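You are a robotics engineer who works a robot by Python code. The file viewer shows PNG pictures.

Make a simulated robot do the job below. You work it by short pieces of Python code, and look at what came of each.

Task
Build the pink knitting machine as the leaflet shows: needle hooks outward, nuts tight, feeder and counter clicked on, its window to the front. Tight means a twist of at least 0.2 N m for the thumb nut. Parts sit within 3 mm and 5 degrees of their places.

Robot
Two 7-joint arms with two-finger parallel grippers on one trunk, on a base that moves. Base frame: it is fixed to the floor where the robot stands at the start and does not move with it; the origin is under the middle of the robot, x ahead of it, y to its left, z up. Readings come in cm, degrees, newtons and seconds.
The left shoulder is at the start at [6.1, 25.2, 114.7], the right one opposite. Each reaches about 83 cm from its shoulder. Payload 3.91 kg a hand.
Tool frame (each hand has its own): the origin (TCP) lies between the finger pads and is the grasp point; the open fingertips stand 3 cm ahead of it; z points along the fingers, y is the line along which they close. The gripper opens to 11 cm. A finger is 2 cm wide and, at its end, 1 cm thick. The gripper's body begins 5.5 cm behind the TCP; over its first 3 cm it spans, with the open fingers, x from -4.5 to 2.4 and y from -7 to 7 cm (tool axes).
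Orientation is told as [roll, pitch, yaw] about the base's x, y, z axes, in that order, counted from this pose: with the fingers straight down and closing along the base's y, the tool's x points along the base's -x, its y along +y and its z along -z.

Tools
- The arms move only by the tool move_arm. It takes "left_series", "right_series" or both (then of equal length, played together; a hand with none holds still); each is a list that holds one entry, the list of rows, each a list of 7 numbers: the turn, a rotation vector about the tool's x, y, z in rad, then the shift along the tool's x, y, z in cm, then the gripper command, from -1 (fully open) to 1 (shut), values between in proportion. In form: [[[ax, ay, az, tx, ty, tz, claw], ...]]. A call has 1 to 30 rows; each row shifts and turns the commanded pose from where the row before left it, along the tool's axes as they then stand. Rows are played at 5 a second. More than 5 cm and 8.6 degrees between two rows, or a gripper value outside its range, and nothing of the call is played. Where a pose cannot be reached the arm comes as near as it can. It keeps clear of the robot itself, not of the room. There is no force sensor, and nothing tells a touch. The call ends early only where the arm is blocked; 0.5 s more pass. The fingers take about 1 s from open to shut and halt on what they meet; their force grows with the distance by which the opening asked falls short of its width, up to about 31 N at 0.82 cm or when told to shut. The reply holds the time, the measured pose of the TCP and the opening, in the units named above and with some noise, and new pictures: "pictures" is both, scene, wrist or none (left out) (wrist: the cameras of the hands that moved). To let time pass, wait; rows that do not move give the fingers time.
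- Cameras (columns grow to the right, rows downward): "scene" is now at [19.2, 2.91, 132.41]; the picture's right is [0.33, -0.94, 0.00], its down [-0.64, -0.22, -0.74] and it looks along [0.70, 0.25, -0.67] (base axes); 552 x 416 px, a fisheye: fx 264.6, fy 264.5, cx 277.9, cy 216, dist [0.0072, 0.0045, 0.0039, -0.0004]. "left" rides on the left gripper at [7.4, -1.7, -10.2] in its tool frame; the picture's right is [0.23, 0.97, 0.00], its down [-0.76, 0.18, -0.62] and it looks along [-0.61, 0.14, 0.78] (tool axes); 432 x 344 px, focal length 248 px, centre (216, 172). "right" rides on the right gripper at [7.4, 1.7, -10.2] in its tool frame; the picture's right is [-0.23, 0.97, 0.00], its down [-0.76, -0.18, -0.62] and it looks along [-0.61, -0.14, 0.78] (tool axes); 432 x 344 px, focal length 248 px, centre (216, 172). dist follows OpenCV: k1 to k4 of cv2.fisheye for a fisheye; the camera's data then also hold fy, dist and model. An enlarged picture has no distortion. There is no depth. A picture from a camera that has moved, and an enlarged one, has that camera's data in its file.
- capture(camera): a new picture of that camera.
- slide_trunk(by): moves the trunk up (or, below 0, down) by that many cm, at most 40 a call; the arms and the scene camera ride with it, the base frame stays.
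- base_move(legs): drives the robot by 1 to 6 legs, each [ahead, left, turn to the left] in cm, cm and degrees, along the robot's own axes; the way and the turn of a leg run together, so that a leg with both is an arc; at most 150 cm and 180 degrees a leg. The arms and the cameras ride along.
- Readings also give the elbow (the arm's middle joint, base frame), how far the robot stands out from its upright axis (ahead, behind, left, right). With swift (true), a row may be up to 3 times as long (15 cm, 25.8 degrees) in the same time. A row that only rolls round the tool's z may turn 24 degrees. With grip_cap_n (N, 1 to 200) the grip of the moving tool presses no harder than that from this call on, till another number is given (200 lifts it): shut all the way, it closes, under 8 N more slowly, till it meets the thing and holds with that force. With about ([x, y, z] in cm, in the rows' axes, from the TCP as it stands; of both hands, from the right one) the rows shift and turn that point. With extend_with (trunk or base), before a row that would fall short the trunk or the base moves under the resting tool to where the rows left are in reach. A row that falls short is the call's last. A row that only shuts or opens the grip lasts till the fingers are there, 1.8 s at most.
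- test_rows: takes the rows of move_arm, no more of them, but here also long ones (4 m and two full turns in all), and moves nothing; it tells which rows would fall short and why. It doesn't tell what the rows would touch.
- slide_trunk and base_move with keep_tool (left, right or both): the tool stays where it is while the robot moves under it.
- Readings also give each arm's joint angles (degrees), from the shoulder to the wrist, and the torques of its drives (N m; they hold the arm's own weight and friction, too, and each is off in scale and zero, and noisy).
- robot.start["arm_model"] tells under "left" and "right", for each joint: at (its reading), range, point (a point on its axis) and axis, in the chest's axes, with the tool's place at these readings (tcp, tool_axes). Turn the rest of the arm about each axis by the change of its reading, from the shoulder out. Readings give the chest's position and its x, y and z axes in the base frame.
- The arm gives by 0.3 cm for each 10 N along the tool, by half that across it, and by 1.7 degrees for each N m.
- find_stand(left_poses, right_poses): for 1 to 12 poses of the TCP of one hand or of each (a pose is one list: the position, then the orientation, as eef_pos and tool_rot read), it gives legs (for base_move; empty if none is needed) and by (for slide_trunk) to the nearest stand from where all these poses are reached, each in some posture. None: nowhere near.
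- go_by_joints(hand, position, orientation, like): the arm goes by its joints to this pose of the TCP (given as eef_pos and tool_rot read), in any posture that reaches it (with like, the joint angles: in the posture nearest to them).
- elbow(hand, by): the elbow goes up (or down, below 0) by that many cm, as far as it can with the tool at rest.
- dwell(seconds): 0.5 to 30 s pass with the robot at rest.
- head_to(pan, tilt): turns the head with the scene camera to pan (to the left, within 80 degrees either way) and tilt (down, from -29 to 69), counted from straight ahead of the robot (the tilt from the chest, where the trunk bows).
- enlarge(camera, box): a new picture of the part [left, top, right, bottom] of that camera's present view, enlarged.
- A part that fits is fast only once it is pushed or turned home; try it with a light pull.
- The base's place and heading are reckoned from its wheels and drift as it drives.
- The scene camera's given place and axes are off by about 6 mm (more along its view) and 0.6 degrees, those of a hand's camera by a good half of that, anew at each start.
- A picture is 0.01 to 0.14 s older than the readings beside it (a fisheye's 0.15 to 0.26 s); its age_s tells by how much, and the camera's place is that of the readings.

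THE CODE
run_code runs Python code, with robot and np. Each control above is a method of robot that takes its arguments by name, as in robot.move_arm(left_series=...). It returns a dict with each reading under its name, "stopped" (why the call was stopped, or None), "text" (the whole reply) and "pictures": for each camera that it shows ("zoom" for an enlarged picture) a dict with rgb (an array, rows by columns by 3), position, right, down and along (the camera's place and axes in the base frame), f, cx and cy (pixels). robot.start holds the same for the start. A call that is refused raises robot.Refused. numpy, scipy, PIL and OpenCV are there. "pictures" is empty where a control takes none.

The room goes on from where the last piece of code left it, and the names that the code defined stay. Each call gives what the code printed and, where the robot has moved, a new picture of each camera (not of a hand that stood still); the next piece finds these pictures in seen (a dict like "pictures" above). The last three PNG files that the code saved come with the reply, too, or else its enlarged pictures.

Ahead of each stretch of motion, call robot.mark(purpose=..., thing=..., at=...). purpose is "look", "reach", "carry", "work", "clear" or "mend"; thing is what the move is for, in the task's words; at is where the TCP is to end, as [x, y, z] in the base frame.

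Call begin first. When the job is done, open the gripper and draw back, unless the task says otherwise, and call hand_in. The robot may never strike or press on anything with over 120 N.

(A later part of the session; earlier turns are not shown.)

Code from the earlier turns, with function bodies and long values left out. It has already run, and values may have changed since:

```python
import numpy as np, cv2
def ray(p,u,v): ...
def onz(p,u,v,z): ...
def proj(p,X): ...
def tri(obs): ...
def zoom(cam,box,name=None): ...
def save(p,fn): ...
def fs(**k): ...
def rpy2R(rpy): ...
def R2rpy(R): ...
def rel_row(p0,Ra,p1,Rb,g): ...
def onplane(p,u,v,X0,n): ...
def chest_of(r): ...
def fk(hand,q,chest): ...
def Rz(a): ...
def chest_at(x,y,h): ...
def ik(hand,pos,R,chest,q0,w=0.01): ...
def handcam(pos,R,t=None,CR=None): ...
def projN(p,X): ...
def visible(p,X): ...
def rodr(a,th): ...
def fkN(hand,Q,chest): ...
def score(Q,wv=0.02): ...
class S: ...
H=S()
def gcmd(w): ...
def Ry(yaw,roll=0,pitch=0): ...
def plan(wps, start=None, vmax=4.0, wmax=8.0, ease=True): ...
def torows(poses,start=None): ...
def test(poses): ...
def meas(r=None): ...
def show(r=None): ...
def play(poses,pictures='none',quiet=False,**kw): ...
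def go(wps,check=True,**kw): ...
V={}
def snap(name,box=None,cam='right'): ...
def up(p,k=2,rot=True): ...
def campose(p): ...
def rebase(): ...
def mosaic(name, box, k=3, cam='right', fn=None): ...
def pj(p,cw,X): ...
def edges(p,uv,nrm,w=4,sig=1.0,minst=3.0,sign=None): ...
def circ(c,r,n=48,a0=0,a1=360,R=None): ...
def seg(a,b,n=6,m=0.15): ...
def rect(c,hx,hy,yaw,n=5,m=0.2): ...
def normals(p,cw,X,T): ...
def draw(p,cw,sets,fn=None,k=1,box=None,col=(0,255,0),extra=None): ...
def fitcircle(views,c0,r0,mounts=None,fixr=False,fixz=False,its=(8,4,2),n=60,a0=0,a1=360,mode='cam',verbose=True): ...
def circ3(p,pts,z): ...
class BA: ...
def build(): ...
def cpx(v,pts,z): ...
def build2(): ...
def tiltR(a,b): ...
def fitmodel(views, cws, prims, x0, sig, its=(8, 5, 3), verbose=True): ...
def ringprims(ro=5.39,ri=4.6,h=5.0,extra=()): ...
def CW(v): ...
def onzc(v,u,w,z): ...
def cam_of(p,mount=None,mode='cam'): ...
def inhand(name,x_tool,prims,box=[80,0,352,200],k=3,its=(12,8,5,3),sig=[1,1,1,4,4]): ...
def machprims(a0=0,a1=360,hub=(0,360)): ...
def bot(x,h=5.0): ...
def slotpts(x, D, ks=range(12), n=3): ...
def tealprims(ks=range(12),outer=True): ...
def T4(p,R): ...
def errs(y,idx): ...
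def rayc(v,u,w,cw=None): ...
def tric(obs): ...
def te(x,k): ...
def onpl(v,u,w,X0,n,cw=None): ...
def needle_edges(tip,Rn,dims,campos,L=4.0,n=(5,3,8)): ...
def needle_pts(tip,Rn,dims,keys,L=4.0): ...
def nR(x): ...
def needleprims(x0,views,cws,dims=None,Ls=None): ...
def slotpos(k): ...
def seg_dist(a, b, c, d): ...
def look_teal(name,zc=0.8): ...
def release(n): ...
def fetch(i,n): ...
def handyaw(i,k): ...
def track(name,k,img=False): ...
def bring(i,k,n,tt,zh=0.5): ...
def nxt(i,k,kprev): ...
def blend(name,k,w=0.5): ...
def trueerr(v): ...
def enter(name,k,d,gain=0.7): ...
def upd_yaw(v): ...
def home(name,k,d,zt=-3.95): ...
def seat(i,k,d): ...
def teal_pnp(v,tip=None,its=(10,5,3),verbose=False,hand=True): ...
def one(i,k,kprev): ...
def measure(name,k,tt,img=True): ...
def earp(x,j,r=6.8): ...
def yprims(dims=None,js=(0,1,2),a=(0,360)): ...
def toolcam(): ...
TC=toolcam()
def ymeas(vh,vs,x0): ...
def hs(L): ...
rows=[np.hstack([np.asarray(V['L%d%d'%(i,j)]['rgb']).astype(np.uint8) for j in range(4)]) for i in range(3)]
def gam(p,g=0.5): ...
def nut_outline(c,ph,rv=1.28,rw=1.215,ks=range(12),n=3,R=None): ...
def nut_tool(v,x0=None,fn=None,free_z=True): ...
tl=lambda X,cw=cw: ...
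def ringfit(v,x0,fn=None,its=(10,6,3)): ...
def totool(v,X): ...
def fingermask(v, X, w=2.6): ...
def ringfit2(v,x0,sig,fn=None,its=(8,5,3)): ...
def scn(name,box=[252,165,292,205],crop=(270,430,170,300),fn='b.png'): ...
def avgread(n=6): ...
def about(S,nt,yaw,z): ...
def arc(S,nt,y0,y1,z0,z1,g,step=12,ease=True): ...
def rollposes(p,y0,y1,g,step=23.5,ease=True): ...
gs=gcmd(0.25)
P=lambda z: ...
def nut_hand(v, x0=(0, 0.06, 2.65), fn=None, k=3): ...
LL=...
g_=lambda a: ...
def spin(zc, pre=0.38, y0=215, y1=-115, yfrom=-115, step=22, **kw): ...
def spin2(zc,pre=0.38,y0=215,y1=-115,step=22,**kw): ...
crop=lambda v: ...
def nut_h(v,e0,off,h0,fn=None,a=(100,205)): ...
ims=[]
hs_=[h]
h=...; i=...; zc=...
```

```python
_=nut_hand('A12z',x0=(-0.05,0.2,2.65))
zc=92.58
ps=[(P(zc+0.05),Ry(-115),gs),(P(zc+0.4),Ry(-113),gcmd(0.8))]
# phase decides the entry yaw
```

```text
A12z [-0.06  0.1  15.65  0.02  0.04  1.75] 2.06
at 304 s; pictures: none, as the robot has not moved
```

```python
SAx=np.array([84.76,7.66]); ntg=np.array([-0.3,0.0]); zg=91.9
ps=[(P(zc+0.05),Ry(-115),gs),(P(zc+0.45),Ry(-112),gcmd(0.8))]
for yw,w in [(-104,1.6),(-96,2.4),(-88,3.0),(-80,3.1),(-72,3.1),(-64,3.1)]:
    s=min(1,(yw+112)/40); ps.append((*about(SAx,ntg*s,yw,zc+0.45),gcmd(w)))
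ps+=[(*about(SAx,ntg,-62,z),gcmd(3.1)) for z in (zc+0.2,zc-0.2,zc-0.5,zg)]
print(test(ps))
r=play(ps)
z=snap('A13z',[178,100,258,172]); save(up(gam(z),2,False),'a.png'); y=nut_tool('A13z',x0=[-0.3,0.06,1.95,8])
scn('A13s');
```

```text
every row is in reach
t 306.4 pos [84.49  7.97 91.81] rot [0.1, -0.2, -62.1] grip 3.04 | err [-0.13  0.05 -0.09] [-0.13 -0.18 -0.1 ]
   q [102.7, 73.7, -81.1, 97.4, 85.8, -87.1, 113.1] elbow [63.08, -13.76, 112.77] tq [12.0, 3.86, 8.85, -0.14, -0.06, 0.06, -0.03] 
nut in tool [-0.17  0.19  1.8   8.13] score 0.26
at 306 s; pictures: scene, right, a.png, b.png
```

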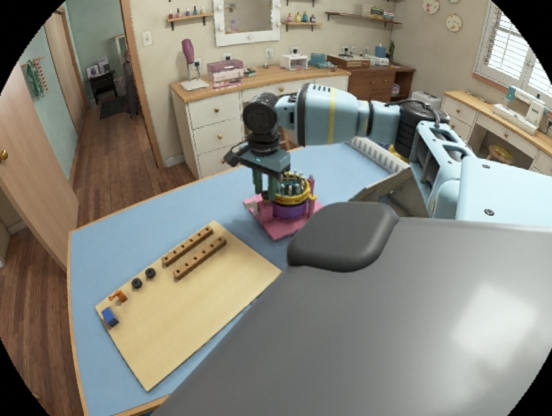

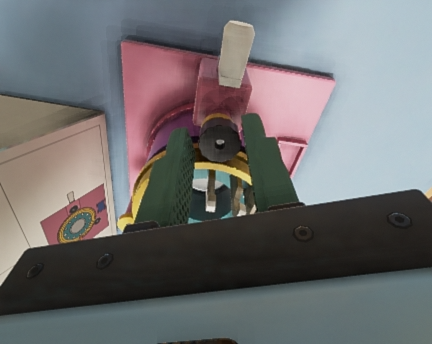

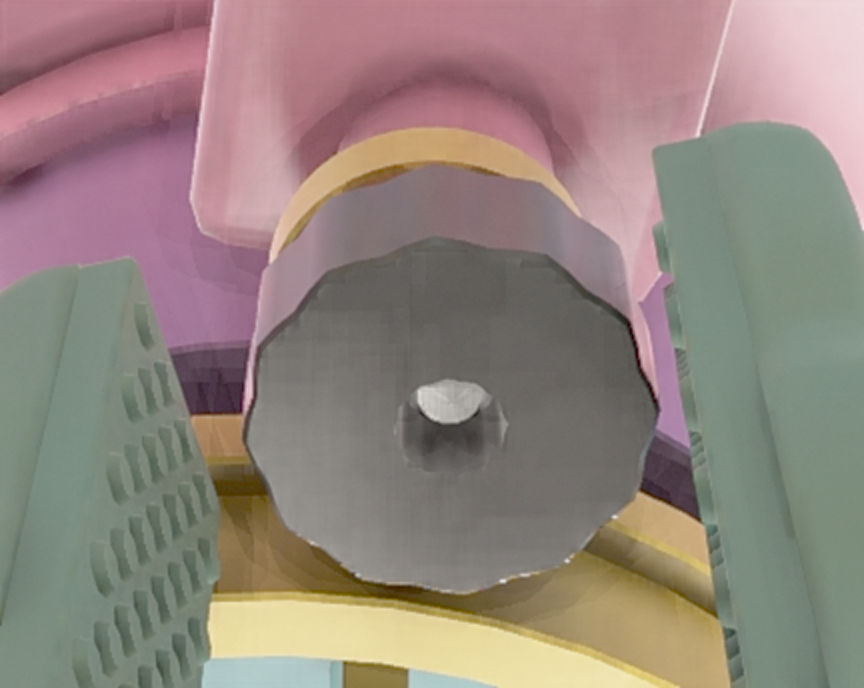

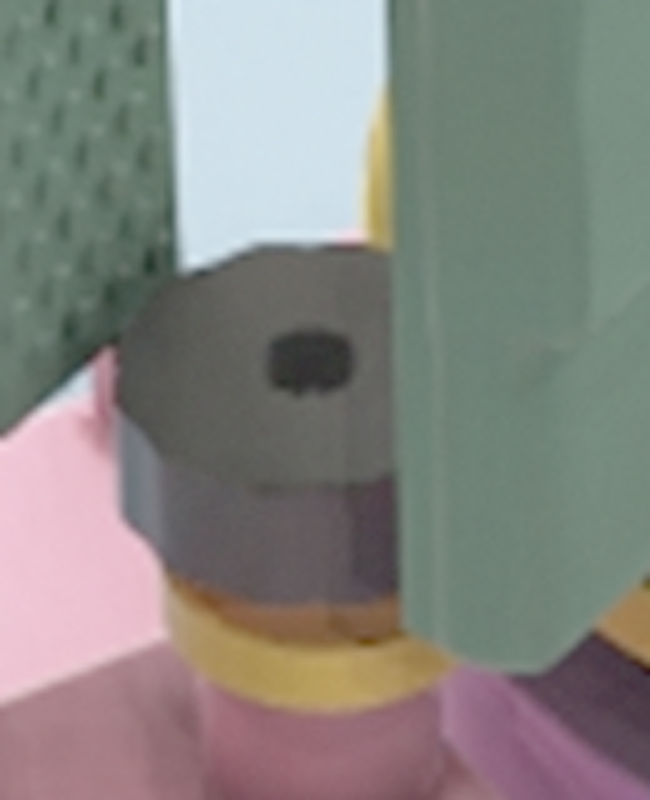

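```python
SAx=SAx+[0.07,0.03]; ntg=np.array([-0.28,0.0])
r=play([(*about(SAx,ntg,-62,zg),gcmd(2.8)),(*about(SAx,ntg,-62,zg),1.0),(*about(SAx,ntg,-62,zg),1.0)],grip_cap_n=20)
z=snap('A14z',[178,100,258,172]); y=nut_tool('A14z',x0=[-0.25,0.06,1.9,8])
r=play(arc(SAx,ntg,-62,-78,zg,zg,1.0,step=4,ease=False))
z=snap('A15z',[178,100,258,172]); y=nut_tool('A15z',x0=[-0.25,0.06,1.9,8],fn='a.png')
print(r['text'])
```

```text
t 307.8 pos [84.75  8.03 91.87] rot [0.0, -0.2, -62.1] grip 2.47 | err [ 0.05  0.09 -0.03] [-0.18 -0.09 -0.1 ]
   q [102.7, 73.4, -81.0, 96.9, 85.8, -87.3, 112.9] elbow [62.92, -13.85, 112.78] tq [12.44, 2.86, 9.07, 0.2, -0.03, 0.09, -0.07] 
nut in tool [-0.09  0.1   1.76  8.15] score 0.3
t 308.9 pos [84.85  7.89 91.82] rot [-0.3, -0.2, -77.6] grip 2.4 | err [ 0.08 -0.07 -0.08] [-0.26  0.25  0.4 ]
   q [101.9, 73.0, -79.9, 96.2, 85.8, -87.9, 128.2] elbow [63.33, -13.57, 112.6] tq [13.39, 2.34, 10.33, -0.2, -0.33, 1.11, 0.19] 
nut in tool [-0.06  0.09  1.75  1.  ] score 0.24
time: 308.9
left_eef_pos: [38.7, 76.1, 110.38]
left_tool_rot: [-0.1, 0.0, 27.6]
left_grip_width: 10.99
left_joint angles: [6.0, 117.4, 34.1, 121.6, 118.0, -86.4, 43.4]
left_joint torques: [9.66, 8.88, 5.02, -3.06, -0.08, 0.12, -0.12]
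left_elbow: [8.49, 82.07, 129.75]
right_eef_pos: [84.85, 7.89, 91.82]
right_tool_rot: [-0.3, -0.2, -77.6]
right_grip_width: 2.4
right_joint angles: [101.9, 73.0, -79.9, 96.2, 85.8, -87.9, 128.2]
right_joint torques: [13.39, 2.34, 10.33, -0.2, -0.33, 1.11, 0.19]
right_elbow: [63.33, -13.57, 112.6]
right joints allow a turn about the tool's z of: [40.0, -300.0]
trunk travel left (down, up): [-41.3, 10.2]
robot x, y, heading: [20.99, 27.7, 27.9]
stands out: [53.7, 28.7, 62.0, 62.7]
chest position: [24.65, 29.56, 115.75]
chest axes: [[0.7994, 0.4173, -0.4321], [-0.4628, 0.8865, 0.0], [0.3831, 0.1999, 0.9018]]
head pan, tilt: [-55.0, 44.9]
at 309 s; pictures: scene, right, a.png
```

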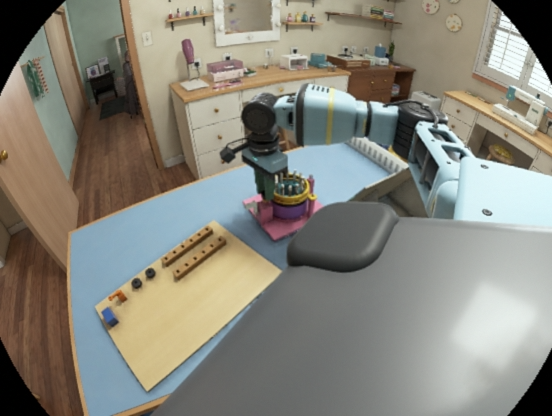

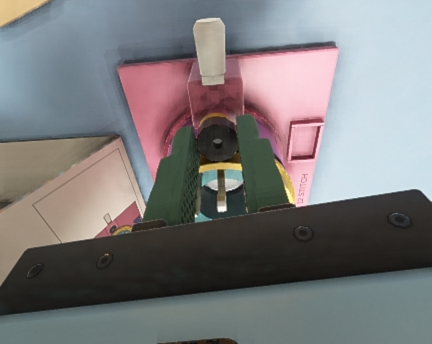

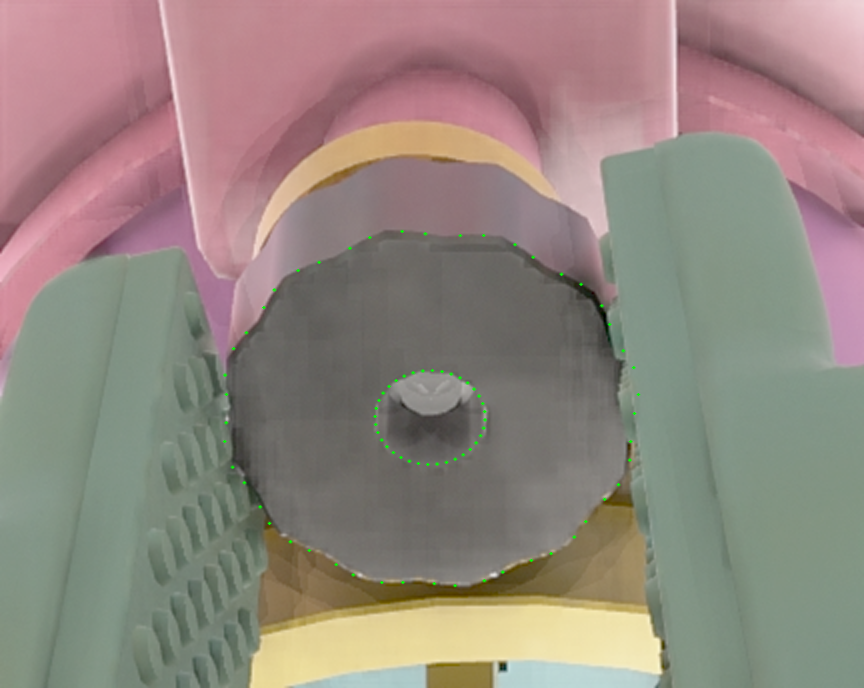

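```python
r=play([(H.pos,H.R,1.0)]*2+arc(SAx,ntg,-78,-94,zg,zg,1.0,step=4,ease=False),grip_cap_n=200)
z=snap('A16z',[178,100,258,172]); y=nut_tool('A16z',x0=[-0.15,0.06,1.8,0],fn='a.png')
```

```text
t 310.5 pos [84.91  7.96 91.85] rot [-0.4, -0.6, -93.7] grip 2.4 | err [ 0.06 -0.01 -0.05] [-0.57  0.44  0.3 ]
   q [101.1, 72.8, -78.9, 96.0, 85.5, -88.3, 144.2] elbow [63.16, -13.38, 112.35] tq [14.06, 1.93, 9.48, -1.21, -0.36, 0.99, 0.22] 
nut in tool [-0.06  0.09  1.74  0.33] score 0.38
at 310 s; pictures: scene, right, a.png
```

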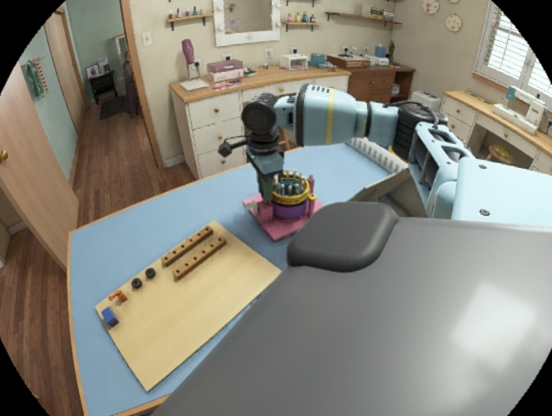

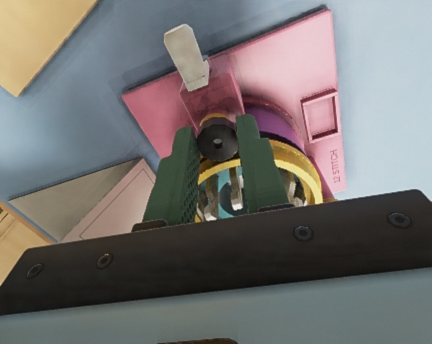

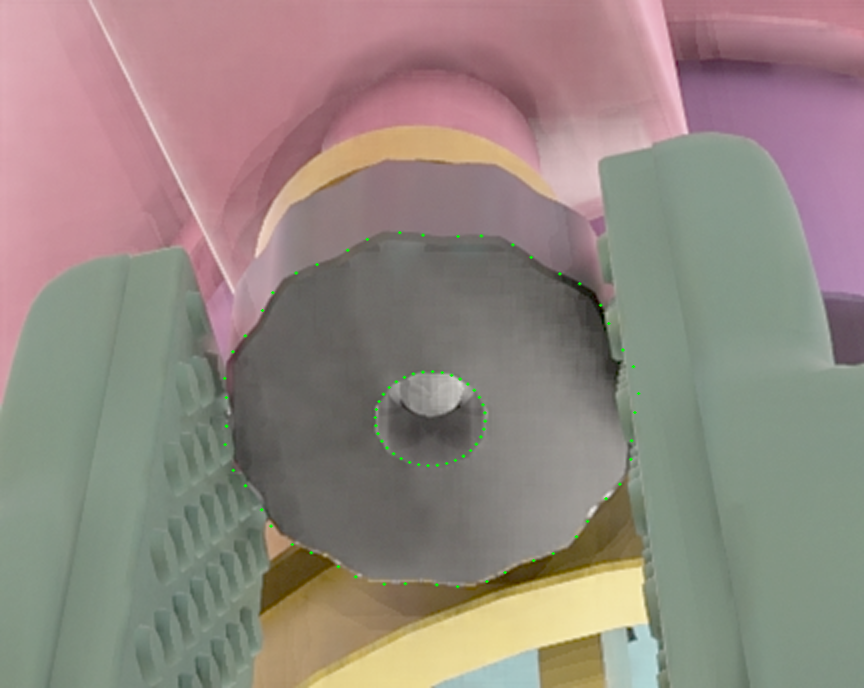

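```python
s=snap('mz2',[252,158,328,234],'scene')
def basepts(v):
    return None
r=play(arc(SAx,ntg,-94,-109,zg,zg,1.0,step=3.8,ease=False))
z=snap('A17z',[178,100,258,172]); y=nut_tool('A17z',x0=[-0.1,0.08,1.75,0])
s=snap('mz3',[252,158,328,234],'scene')
save(hs([up(V[k],1,False) for k in ['mz','mz2','mz3']]),'a.png')
print([ (round(float(R2rpy(l[1])[2]),0),l[2]['right_joint torques'][6]) for l in H.log[-24:]])
```

```text
t 311.6 pos [84.95  7.95 91.84] rot [-0.1, -0.4, -108.6] grip 2.4 | err [ 0.03 -0.   -0.06] [-0.35  0.22  0.4 ]
   q [101.8, 72.8, -80.3, 96.0, 85.6, -87.5, 159.0] elbow [63.33, -13.44, 112.42] tq [13.13, 2.17, 9.8, -0.39, -0.18, 1.1, 0.24] 
nut in tool [-0.07  0.09  1.75  0.04] score 0.59
[(-159.0, -0.04), (-162.0, -0.01), (-162.0, 0.0), (-160.0, -0.05), (-160.0, -0.02), (-160.0, 0.04), (108.0, 0.03), (80.0, -0.03), (80.0, -0.04), (-145.0, -0.07), (-115.0, 0.06), (-145.0, -0.09), (-115.0, 0.02), (-145.0, -0.05), (-115.0, 0.0), (-145.0, 0.0), (-115.0, 0.0), (-145.0, -0.03), (-115.0, 0.01), (-62.0, -0.03), (-62.0, -0.07), (-78.0, 0.19), (-94.0, 0.22), (-109.0, 0.24)]
at 312 s; pictures: scene, right, a.png
```

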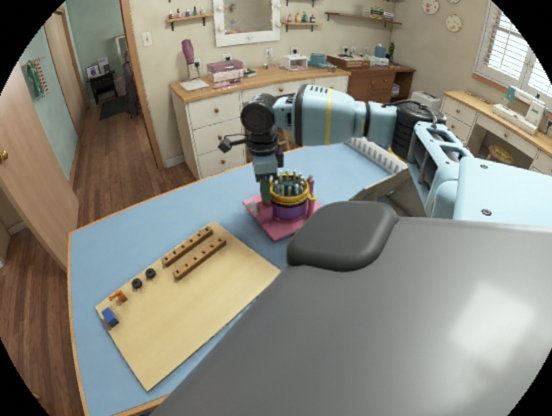

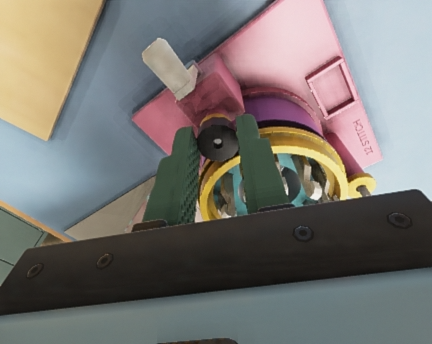

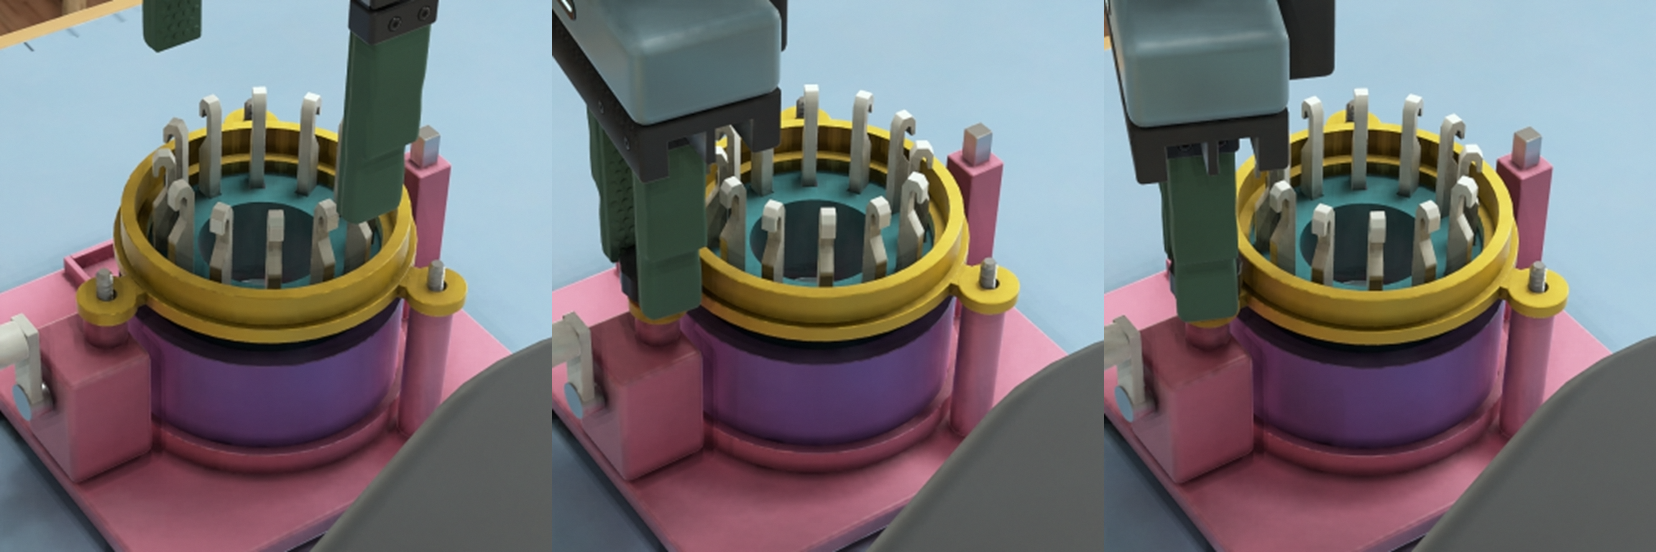

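```python
SAx=SAx+[0.02,-0.03]; ntg=np.array([-0.22,0.0])
def restroke(S,nt,ya,yb,zg,wo=3.05,yfrom=None,step=5,**kw):
    yfrom=yb if yfrom is None else yfrom
    ps=[(*about(S,nt,yfrom,zg),gcmd(wo))]+arc(S,nt,yfrom,ya,zg,zg,gcmd(wo),step=8,ease=False)+[(*about(S,nt,ya,zg),gcmd(2.7))]+[(*about(S,nt,ya,zg),1.0)]+arc(S,nt,ya,yb,zg,zg,1.0,step=step,ease=False)
    ps.insert(0,(H.pos,H.R,gcmd(wo)))
    return play(ps,**kw)
r=restroke(SAx,ntg,-79,-109,zg)
z=snap('A18z',[178,100,258,172]); y=nut_tool('A18z',x0=[-0.1,0.08,1.75,0],fn='a.png')
```

```text
t 315.6 pos [84.89  8.03 91.79] rot [-0.2, -0.3, -108.8] grip 2.5 | err [-0.03  0.16 -0.11] [-0.22  0.29  0.2 ]
   q [103.3, 72.9, -81.5, 96.0, 86.2, -87.5, 159.4] elbow [63.42, -13.62, 112.32] tq [14.0, 2.89, 10.58, -1.06, -0.63, 0.45, 0.09] 
nut in tool [-0.15  0.1   1.8  17.48] score 0.61
at 316 s; pictures: scene, a.png
```

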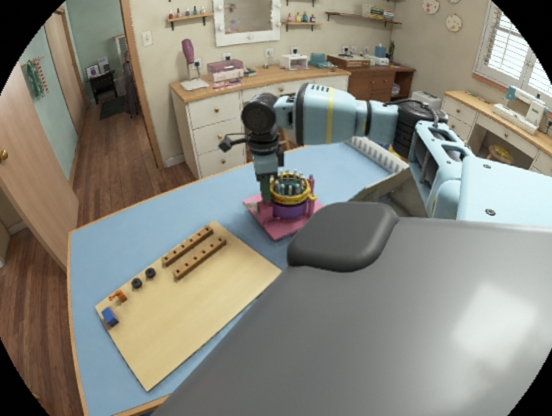

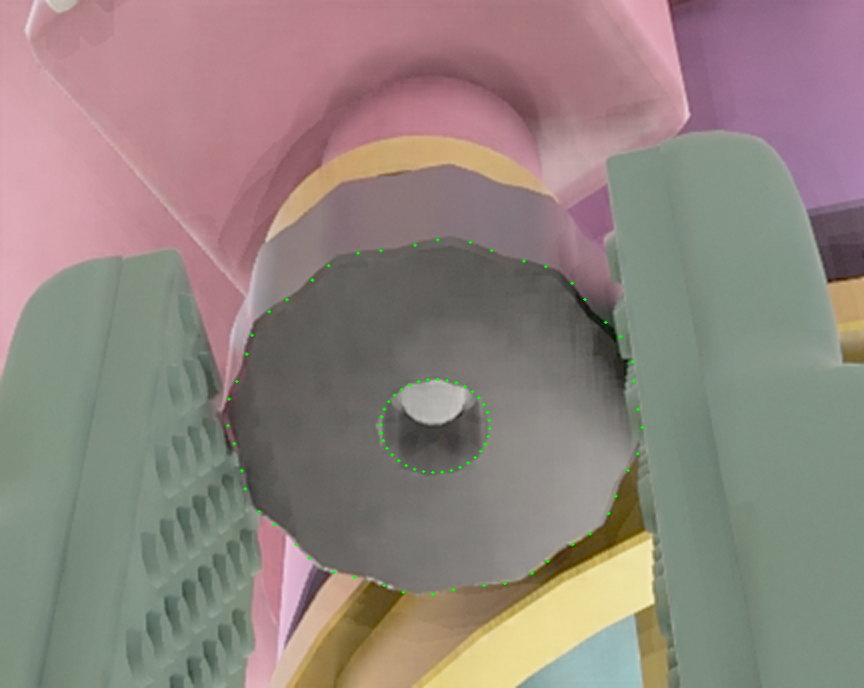

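```python
r=restroke(SAx,ntg,-96.5,-100.5,zg,yfrom=-109,step=2)
z=snap('A19z',[178,100,258,172]); y=nut_tool('A19z',x0=[-0.1,0.08,1.75,0])
r=play(arc(SAx,ntg,-100.5,-108.5,zg,zg,1.0,step=4,ease=False))
z=snap('A20z',[178,100,258,172]); y=nut_tool('A20z',x0=[-0.1,0.08,1.75,0],fn='a.png')
```

```text
t 318.2 pos [84.82  7.95 91.96] rot [-0.2, -0.1, -99.7] grip 2.5 | err [-0.07  0.07  0.06] [-0.06  0.21  0.8 ]
   q [102.6, 73.0, -80.7, 96.0, 86.2, -87.5, 149.9] elbow [63.37, -13.88, 112.43] tq [12.51, 2.71, 9.5, -1.55, -0.85, 0.85, 0.23] 
nut in tool [-0.06  0.09  1.77 -3.32] score 0.57
t 318.9 pos [84.85  7.98 91.93] rot [-0.1, 0.1, -108.3] grip 2.51 | err [-0.07  0.11  0.03] [0.13 0.06 0.2 ]
   q [102.1, 73.1, -80.1, 96.3, 85.8, -87.4, 158.7] elbow [63.19, -13.73, 112.15] tq [12.14, 3.5, 9.05, -0.95, -0.54, 0.44, 0.16] 
nut in tool [-0.11  0.1   1.79 18.98] score 0.55
at 319 s; pictures: scene, a.png
```

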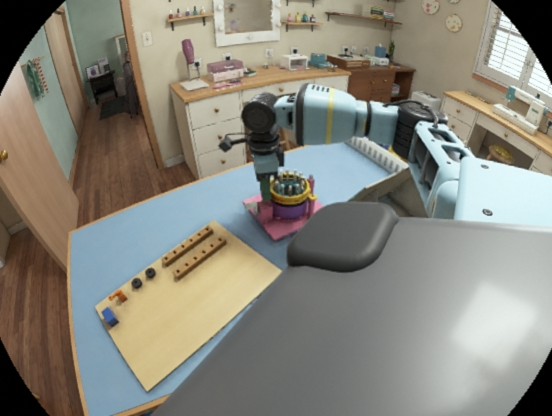

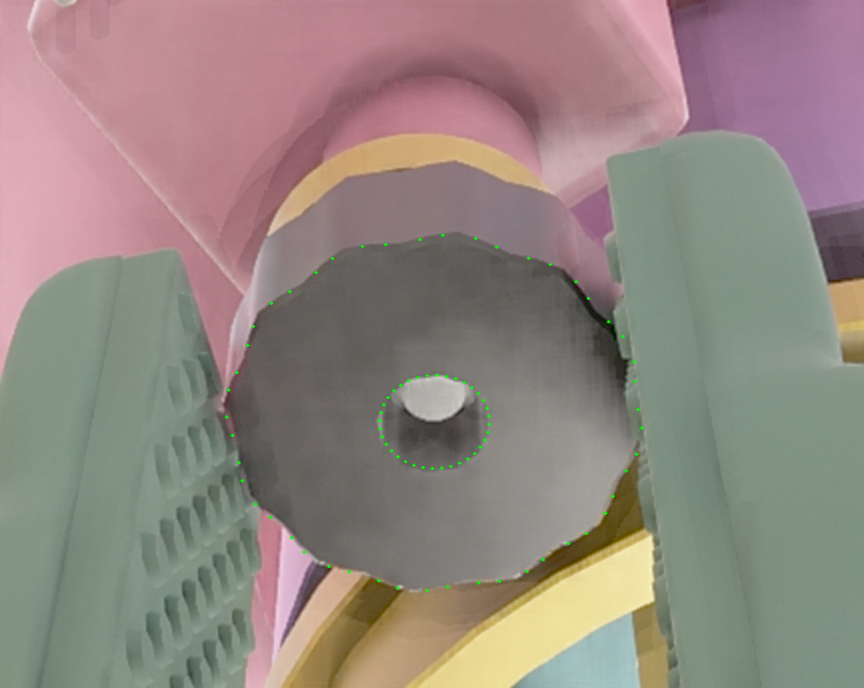

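```python
b=snap('n12y',[123,258,163,298],'scene'); V['n12yg']=gam(b)
def nut_scene(v,u,w,z=82.46):
    cw=CW(v); c=onzc(v,u,w,z); best=None
    hole=lambda x:circ([x[0],x[1],z],0.33,24)
    x=fitmodel([v],[cw],[(hole,)],[c[0],c[1],0],[.3,.3,1],its=(6,3),verbose=False)
    for ph in (0,7.5,15,22.5):
        f=lambda x:nut_outline([x[0],x[1],z],x[2],rv=1.27,rw=1.205)
        y=fitmodel([v],[cw],[(hole,),(f,)],[x[0],x[1],ph],[.3,.3,20],its=(3,2),verbose=False)
        X,T=f(y); uv,nr=normals(V[v],cw,X,T); e_,ok=edges(V[v],uv,nr,3,minst=1); sc=np.where(ok,np.minimum(np.abs(((uv-e_)*nr).sum(1)),1.5),1.5).mean()
        if best is None or sc<best[0]: best=(sc,y,X)
    print(best[1],round(best[0],2)); return best[1],best[2]
N1,X1=nut_scene('n12yg',214,311); N2,X2=nut_scene('n12yg',366,208)
draw(V['n12yg'],CW('n12yg'),[X1,X2],'a.png',2)
print('rack end',onzc('n12y',483,88,83.0),onzc('n12y',533,158,81.15))
```

```text
[78.4  44.79 10.4 ] 0.75
[79.93 40.87  4.86] 0.68
rack end [82.11 37.29 83.  ] [80.58 36.73 81.15]
at 319 s; pictures: a.png
```

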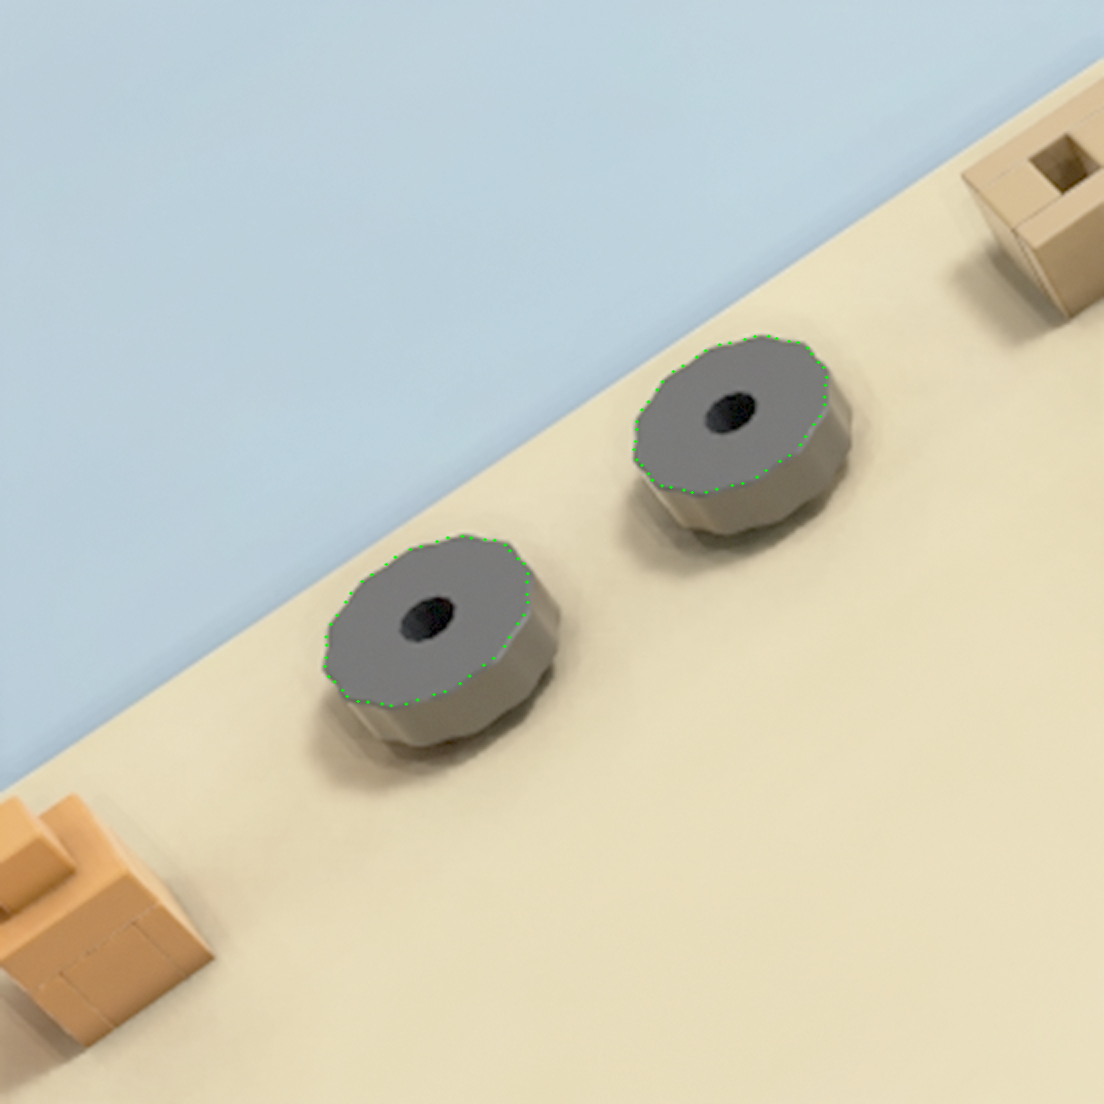

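```python
robot.mark(purpose='clear',thing='thumb nut',at=[84.9,8.5,95.5])
r=play([(H.pos,H.R,gcmd(3.3))],quiet=True) if False else None
p0=H.pos.copy()
ps=[(H.pos,H.R,gcmd(3.2))]+plan([dict(p=p0+[0,0.1,1.5],R=Ry(-107),g=gcmd(3.3),v=0.8),dict(p=[84.6,10.5,96],R=Ry(-101),v=2.2)],start=(H.pos,H.R,gcmd(3.2)),ease=False)
ps2=plan([dict(p=[80.6,37,93],R=Ry(-60),g=gcmd(3.8),v=3.4),dict(p=[79.87,40.85,86.6],R=Ry(-55),v=1.8)],start=ps[-1])
print(test(ps+ps2),len(ps),len(ps2))
play(ps[:3],quiet=True)
robot.mark(purpose='reach',thing='thumb nut',at=[79.9,40.85,84.65])
r=play(ps[3:]+ps2)
z=snap('t2z',[180,90,250,146]); y=nut_tool('t2z',x0=None if False else [0,0.06,4.1,0],fn='a.png')
s=snap('t2s',[123,258,163,298],'scene'); save(gam(s),'b.png')
```

```text
every row is in reach 5 14
t 324.0 pos [80.12 40.94 86.46] rot [-0.3, -0.2, -55.3] grip 3.68 | err [ 0.25  0.09 -0.14] [-0.34  0.13 -0.3 ]
   q [102.1, 25.2, -84.6, 74.7, 78.5, -86.9, 132.1] elbow [70.36, 11.85, 107.89] tq [19.6, 0.9, 7.92, 1.33, -0.11, 0.15, 0.03] 
nut in tool [-0.18  0.11  4.3  12.13] score 1.64
at 324 s; pictures: scene, right, a.png, b.png
```

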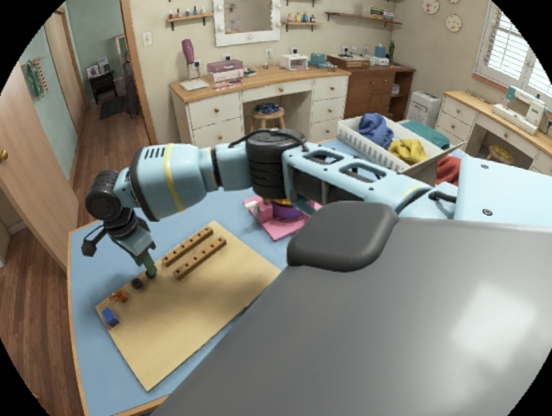

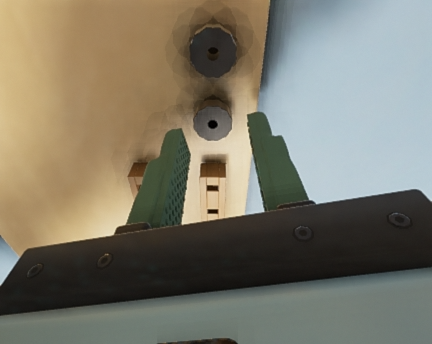

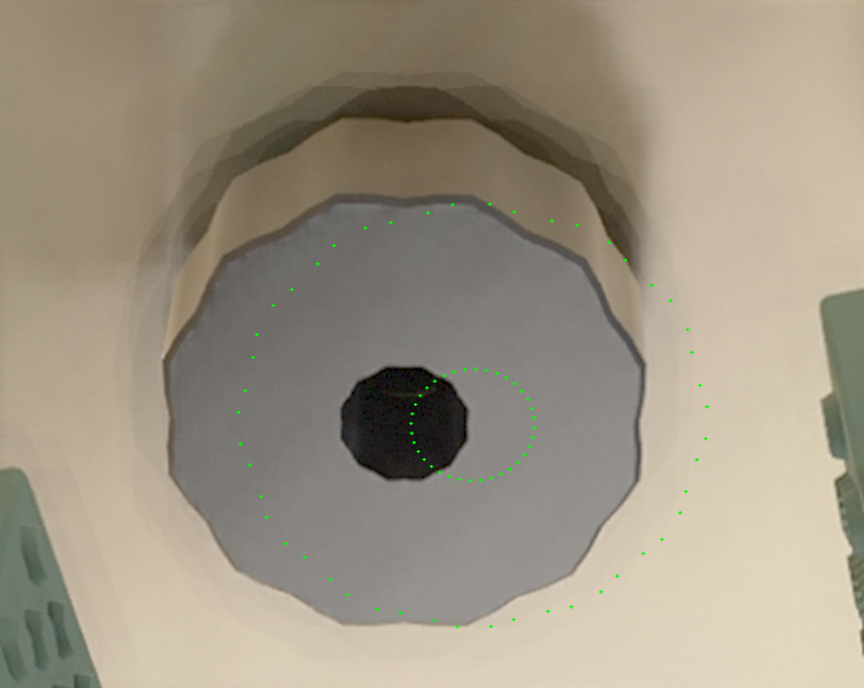

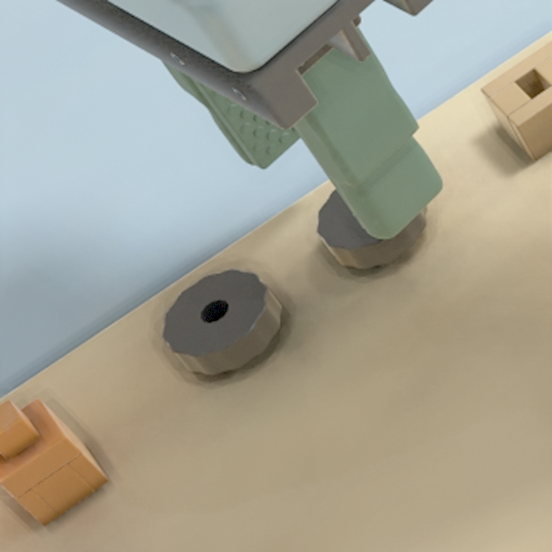

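```python
def tool_at(v,u,w,z):
    d=TC[1]@np.array([(u-V[v]['cx'])/V[v]['f'],(w-V[v]['cy'])/V[v]['f'],1]); return TC[0]+d*(z-TC[0][2])/d[2]
p=tool_at('t2z',404/2,423/2,4.0); y=nut_tool('t2z',x0=[*p,0],fn='a.png'); print(p)
cw=CW('t2z'); print('world',onzc('t2z',404/2,423/2,82.46),totool('t2z',onzc('t2z',404/2,423/2,82.46)))
```

```text
nut in tool [ 0.02 -0.21  4.06 28.23] score 0.36
[ 0.07 -0.2   4.  ]
world [79.89 40.8  82.46] [ 0.1  -0.2   3.94]
at 324 s; pictures: a.png
```

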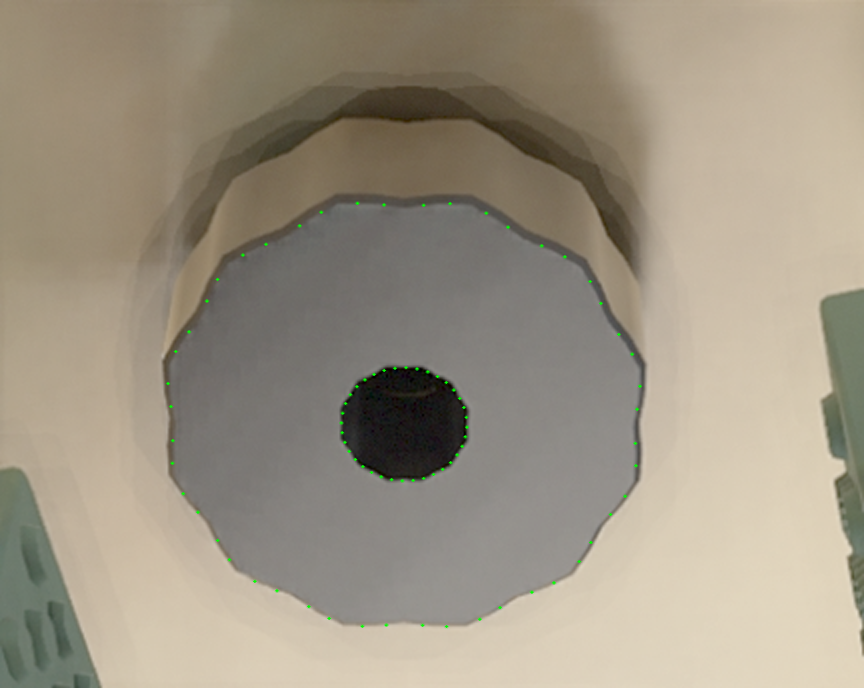

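```python
ps=plan([dict(p=[79.62,40.84,84.62],R=Ry(-53.5),g=gcmd(3.3),v=0.8)])
r=play(ps+[(ps[-1][0],ps[-1][1],gcmd(3.0)),(ps[-1][0],ps[-1][1],1.0)],grip_cap_n=15)
z=snap('t2c',[185,112,253,166]); y=nut_tool('t2c',fn='a.png')
```

```text
t 325.8 pos [79.83 40.81 84.43] rot [0.0, 0.1, -53.6] grip 2.51 | err [ 0.21 -0.03 -0.19] [ 0.08  0.06 -0.1 ]
   q [100.8, 25.4, -86.4, 74.8, 77.8, -83.9, 130.8] elbow [70.3, 12.06, 107.3] tq [19.5, 0.25, 7.92, 0.18, -0.05, 0.05, 0.0] 
nut in tool [-0.08  0.06  1.99 29.64] score 0.64
at 326 s; pictures: scene, right, a.png
```

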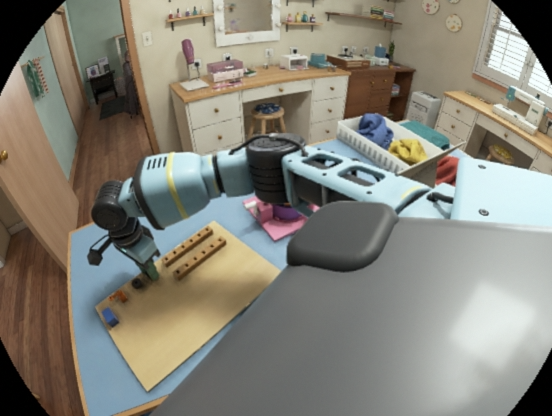

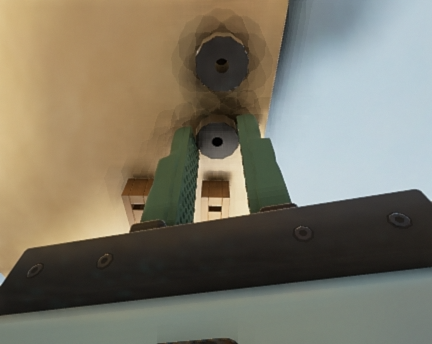

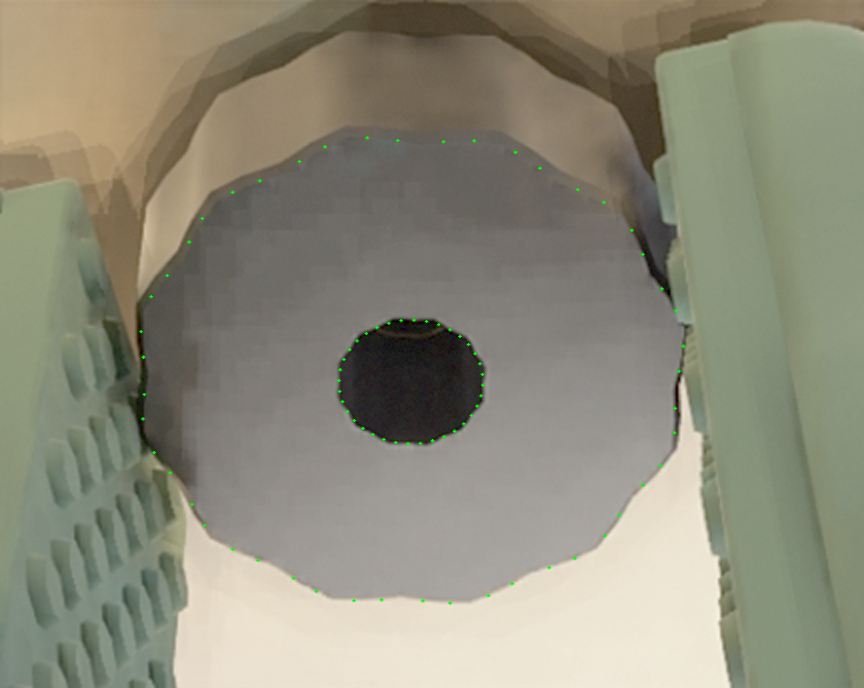

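```python
NT=np.array([-0.08,0.06,1.98])
SC=np.array([91.66,-1.95])
pC,RC=about(SC,[NT[0],0],-7,95.15)
robot.mark(purpose='carry',thing='thumb nut',at=[float(pC[0]),float(pC[1]),92.3])
p0=H.pos.copy()
wps=[dict(p=p0+[0.1,-0.2,3.5],v=1.6),dict(p=[83.5,30,94],R=Ry(-42),v=3.4),dict(p=[91.2,3,97.2],R=Ry(-11),v=3.4),dict(p=pC+[0,0.5,1.3],R=Ry(-7.5),v=2),dict(p=pC,R=RC,v=0.7)]
r=go(wps)
m=mosaic('C1m',[60,0,400,220],3)
z=snap('C1z',[178,90,258,162]); save(up(gam(z),2.5,False),'a.png')
s=snap('C1s',[268,152,308,192],'scene'); save(up(gam(s),2,False),'b.png')
```

```text
t 330.3 pos [91.84 -1.95 94.96] rot [0.0, 0.2, -6.9] grip 2.51 | err [ 0.26 -0.01 -0.19] [0.02 0.2  0.1 ]
   q [105.5, 72.8, -78.5, 73.3, 86.7, -91.3, 34.7] elbow [63.39, -13.29, 113.57] tq [12.39, 3.21, 8.01, 0.25, -0.01, 0.02, -0.06]
at 330 s; pictures: scene, right, C1m.png, a.png, b.png
```

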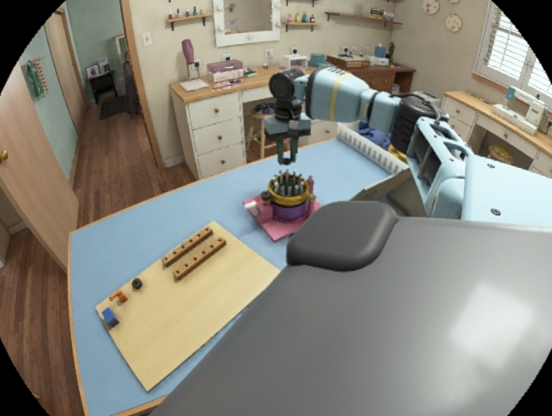

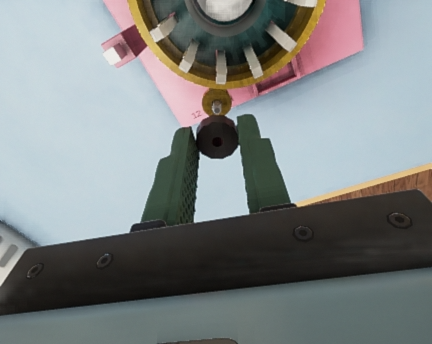

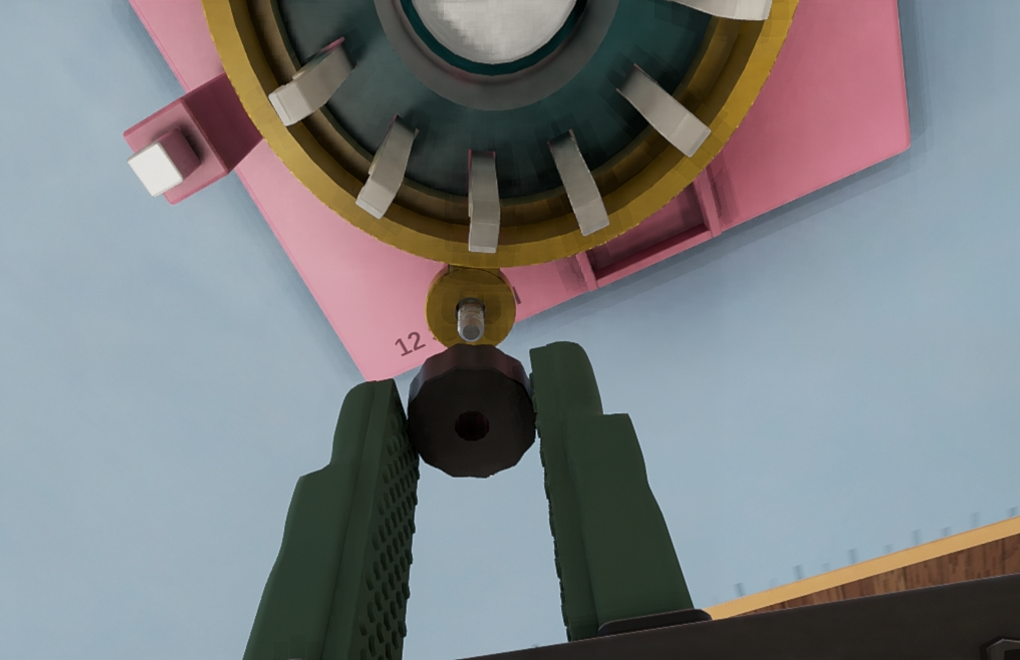

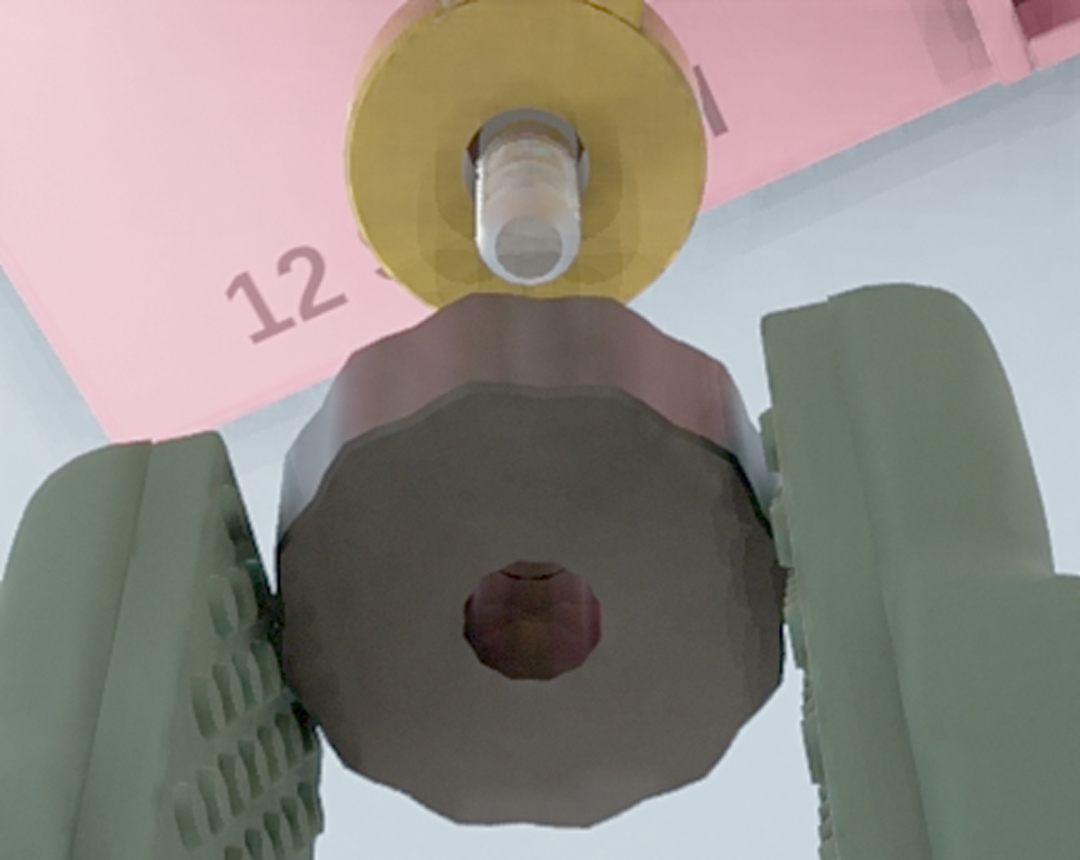

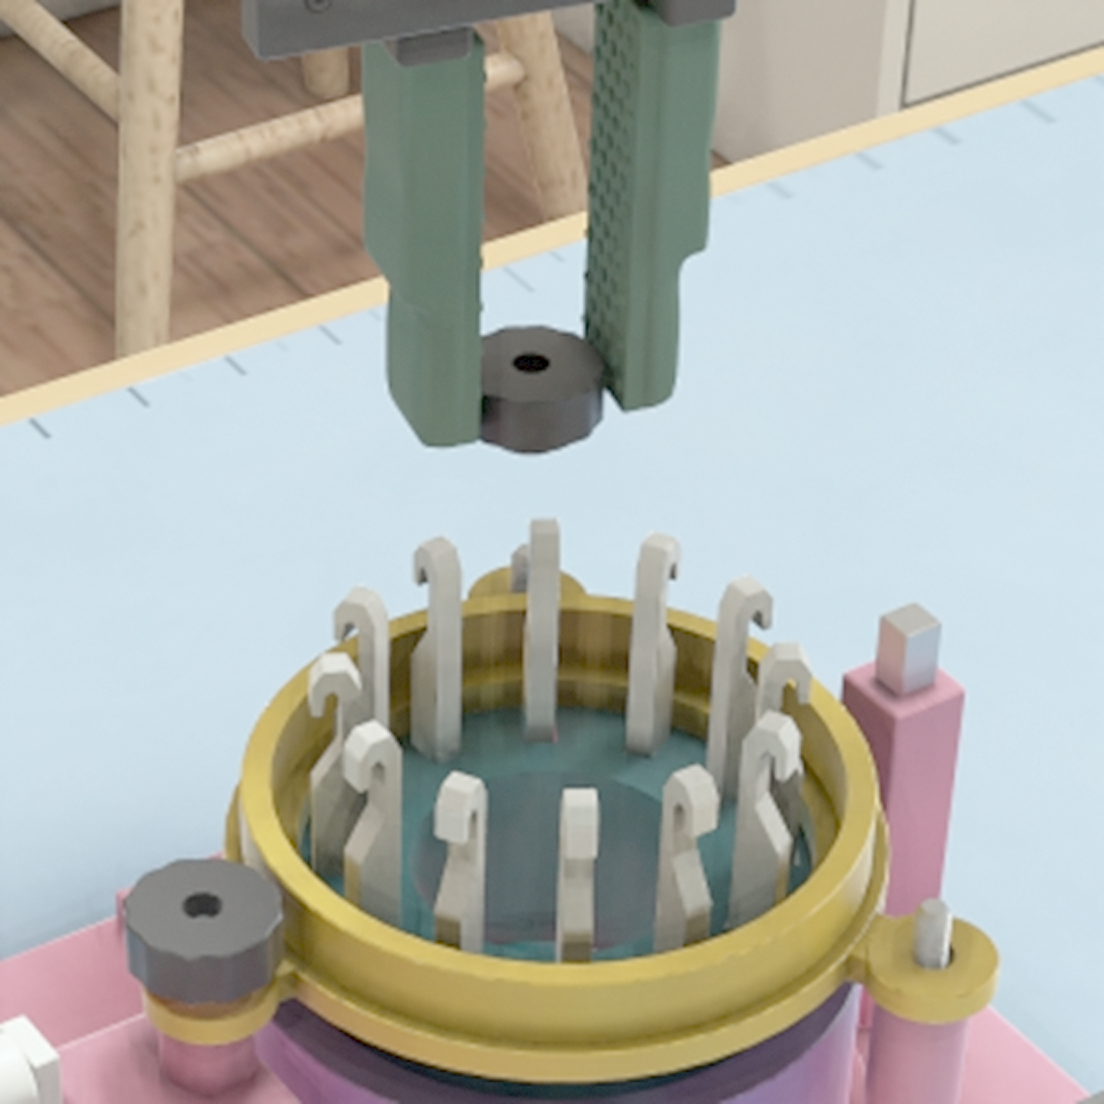

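```python
x=ringfit2('C1m',[85.5,0.82,88.37,0,0,95.6],[.5,.5,.3,.2,.2,2],'C1m.png'); e=totool('C1m',earp(x,2,6.8)); print('ear',e)
for dz in (e[2]-1.02,94.96-89.48):
    print('tip',tool_at('C1z',529/2.5,247/2.5,dz))
print('nut',tool_at('C1z',532/2.5,621/2.5,1.98))
tip,e1=tric([('C1z',529/2.5,247/2.5),('C1s',528/2,553/2)]); nut,e2=tric([('C1z',532/2.5,621/2.5),('C1s',531/2,363/2)])
print(tip,e1,nut,e2,tip-nut)
print('scene only',onzc('C1s',528/2,553/2,89.38),onzc('C1s',531/2,363/2,89.38+e[2]-1.02-1.98))
```

```text
fit [85.42  0.85 88.32  0.05  0.1  95.98] | 0.3(28) 0.2(26) -1.0(0) 0.4(9)
ear [0.25 0.12 6.66]
tip [0.2  0.12 5.64]
tip [0.27 0.13 5.48]
nut [-0.07  0.06  1.98]
[91.69 -1.89 89.37] [0.04, 0.04] [91.88 -1.95 93.16] [0.04, 0.04] [-0.2   0.06 -3.78]
scene only [91.7  -1.86 89.38] [92.08 -2.01 93.04]
at 330 s; pictures: C1m.png
```

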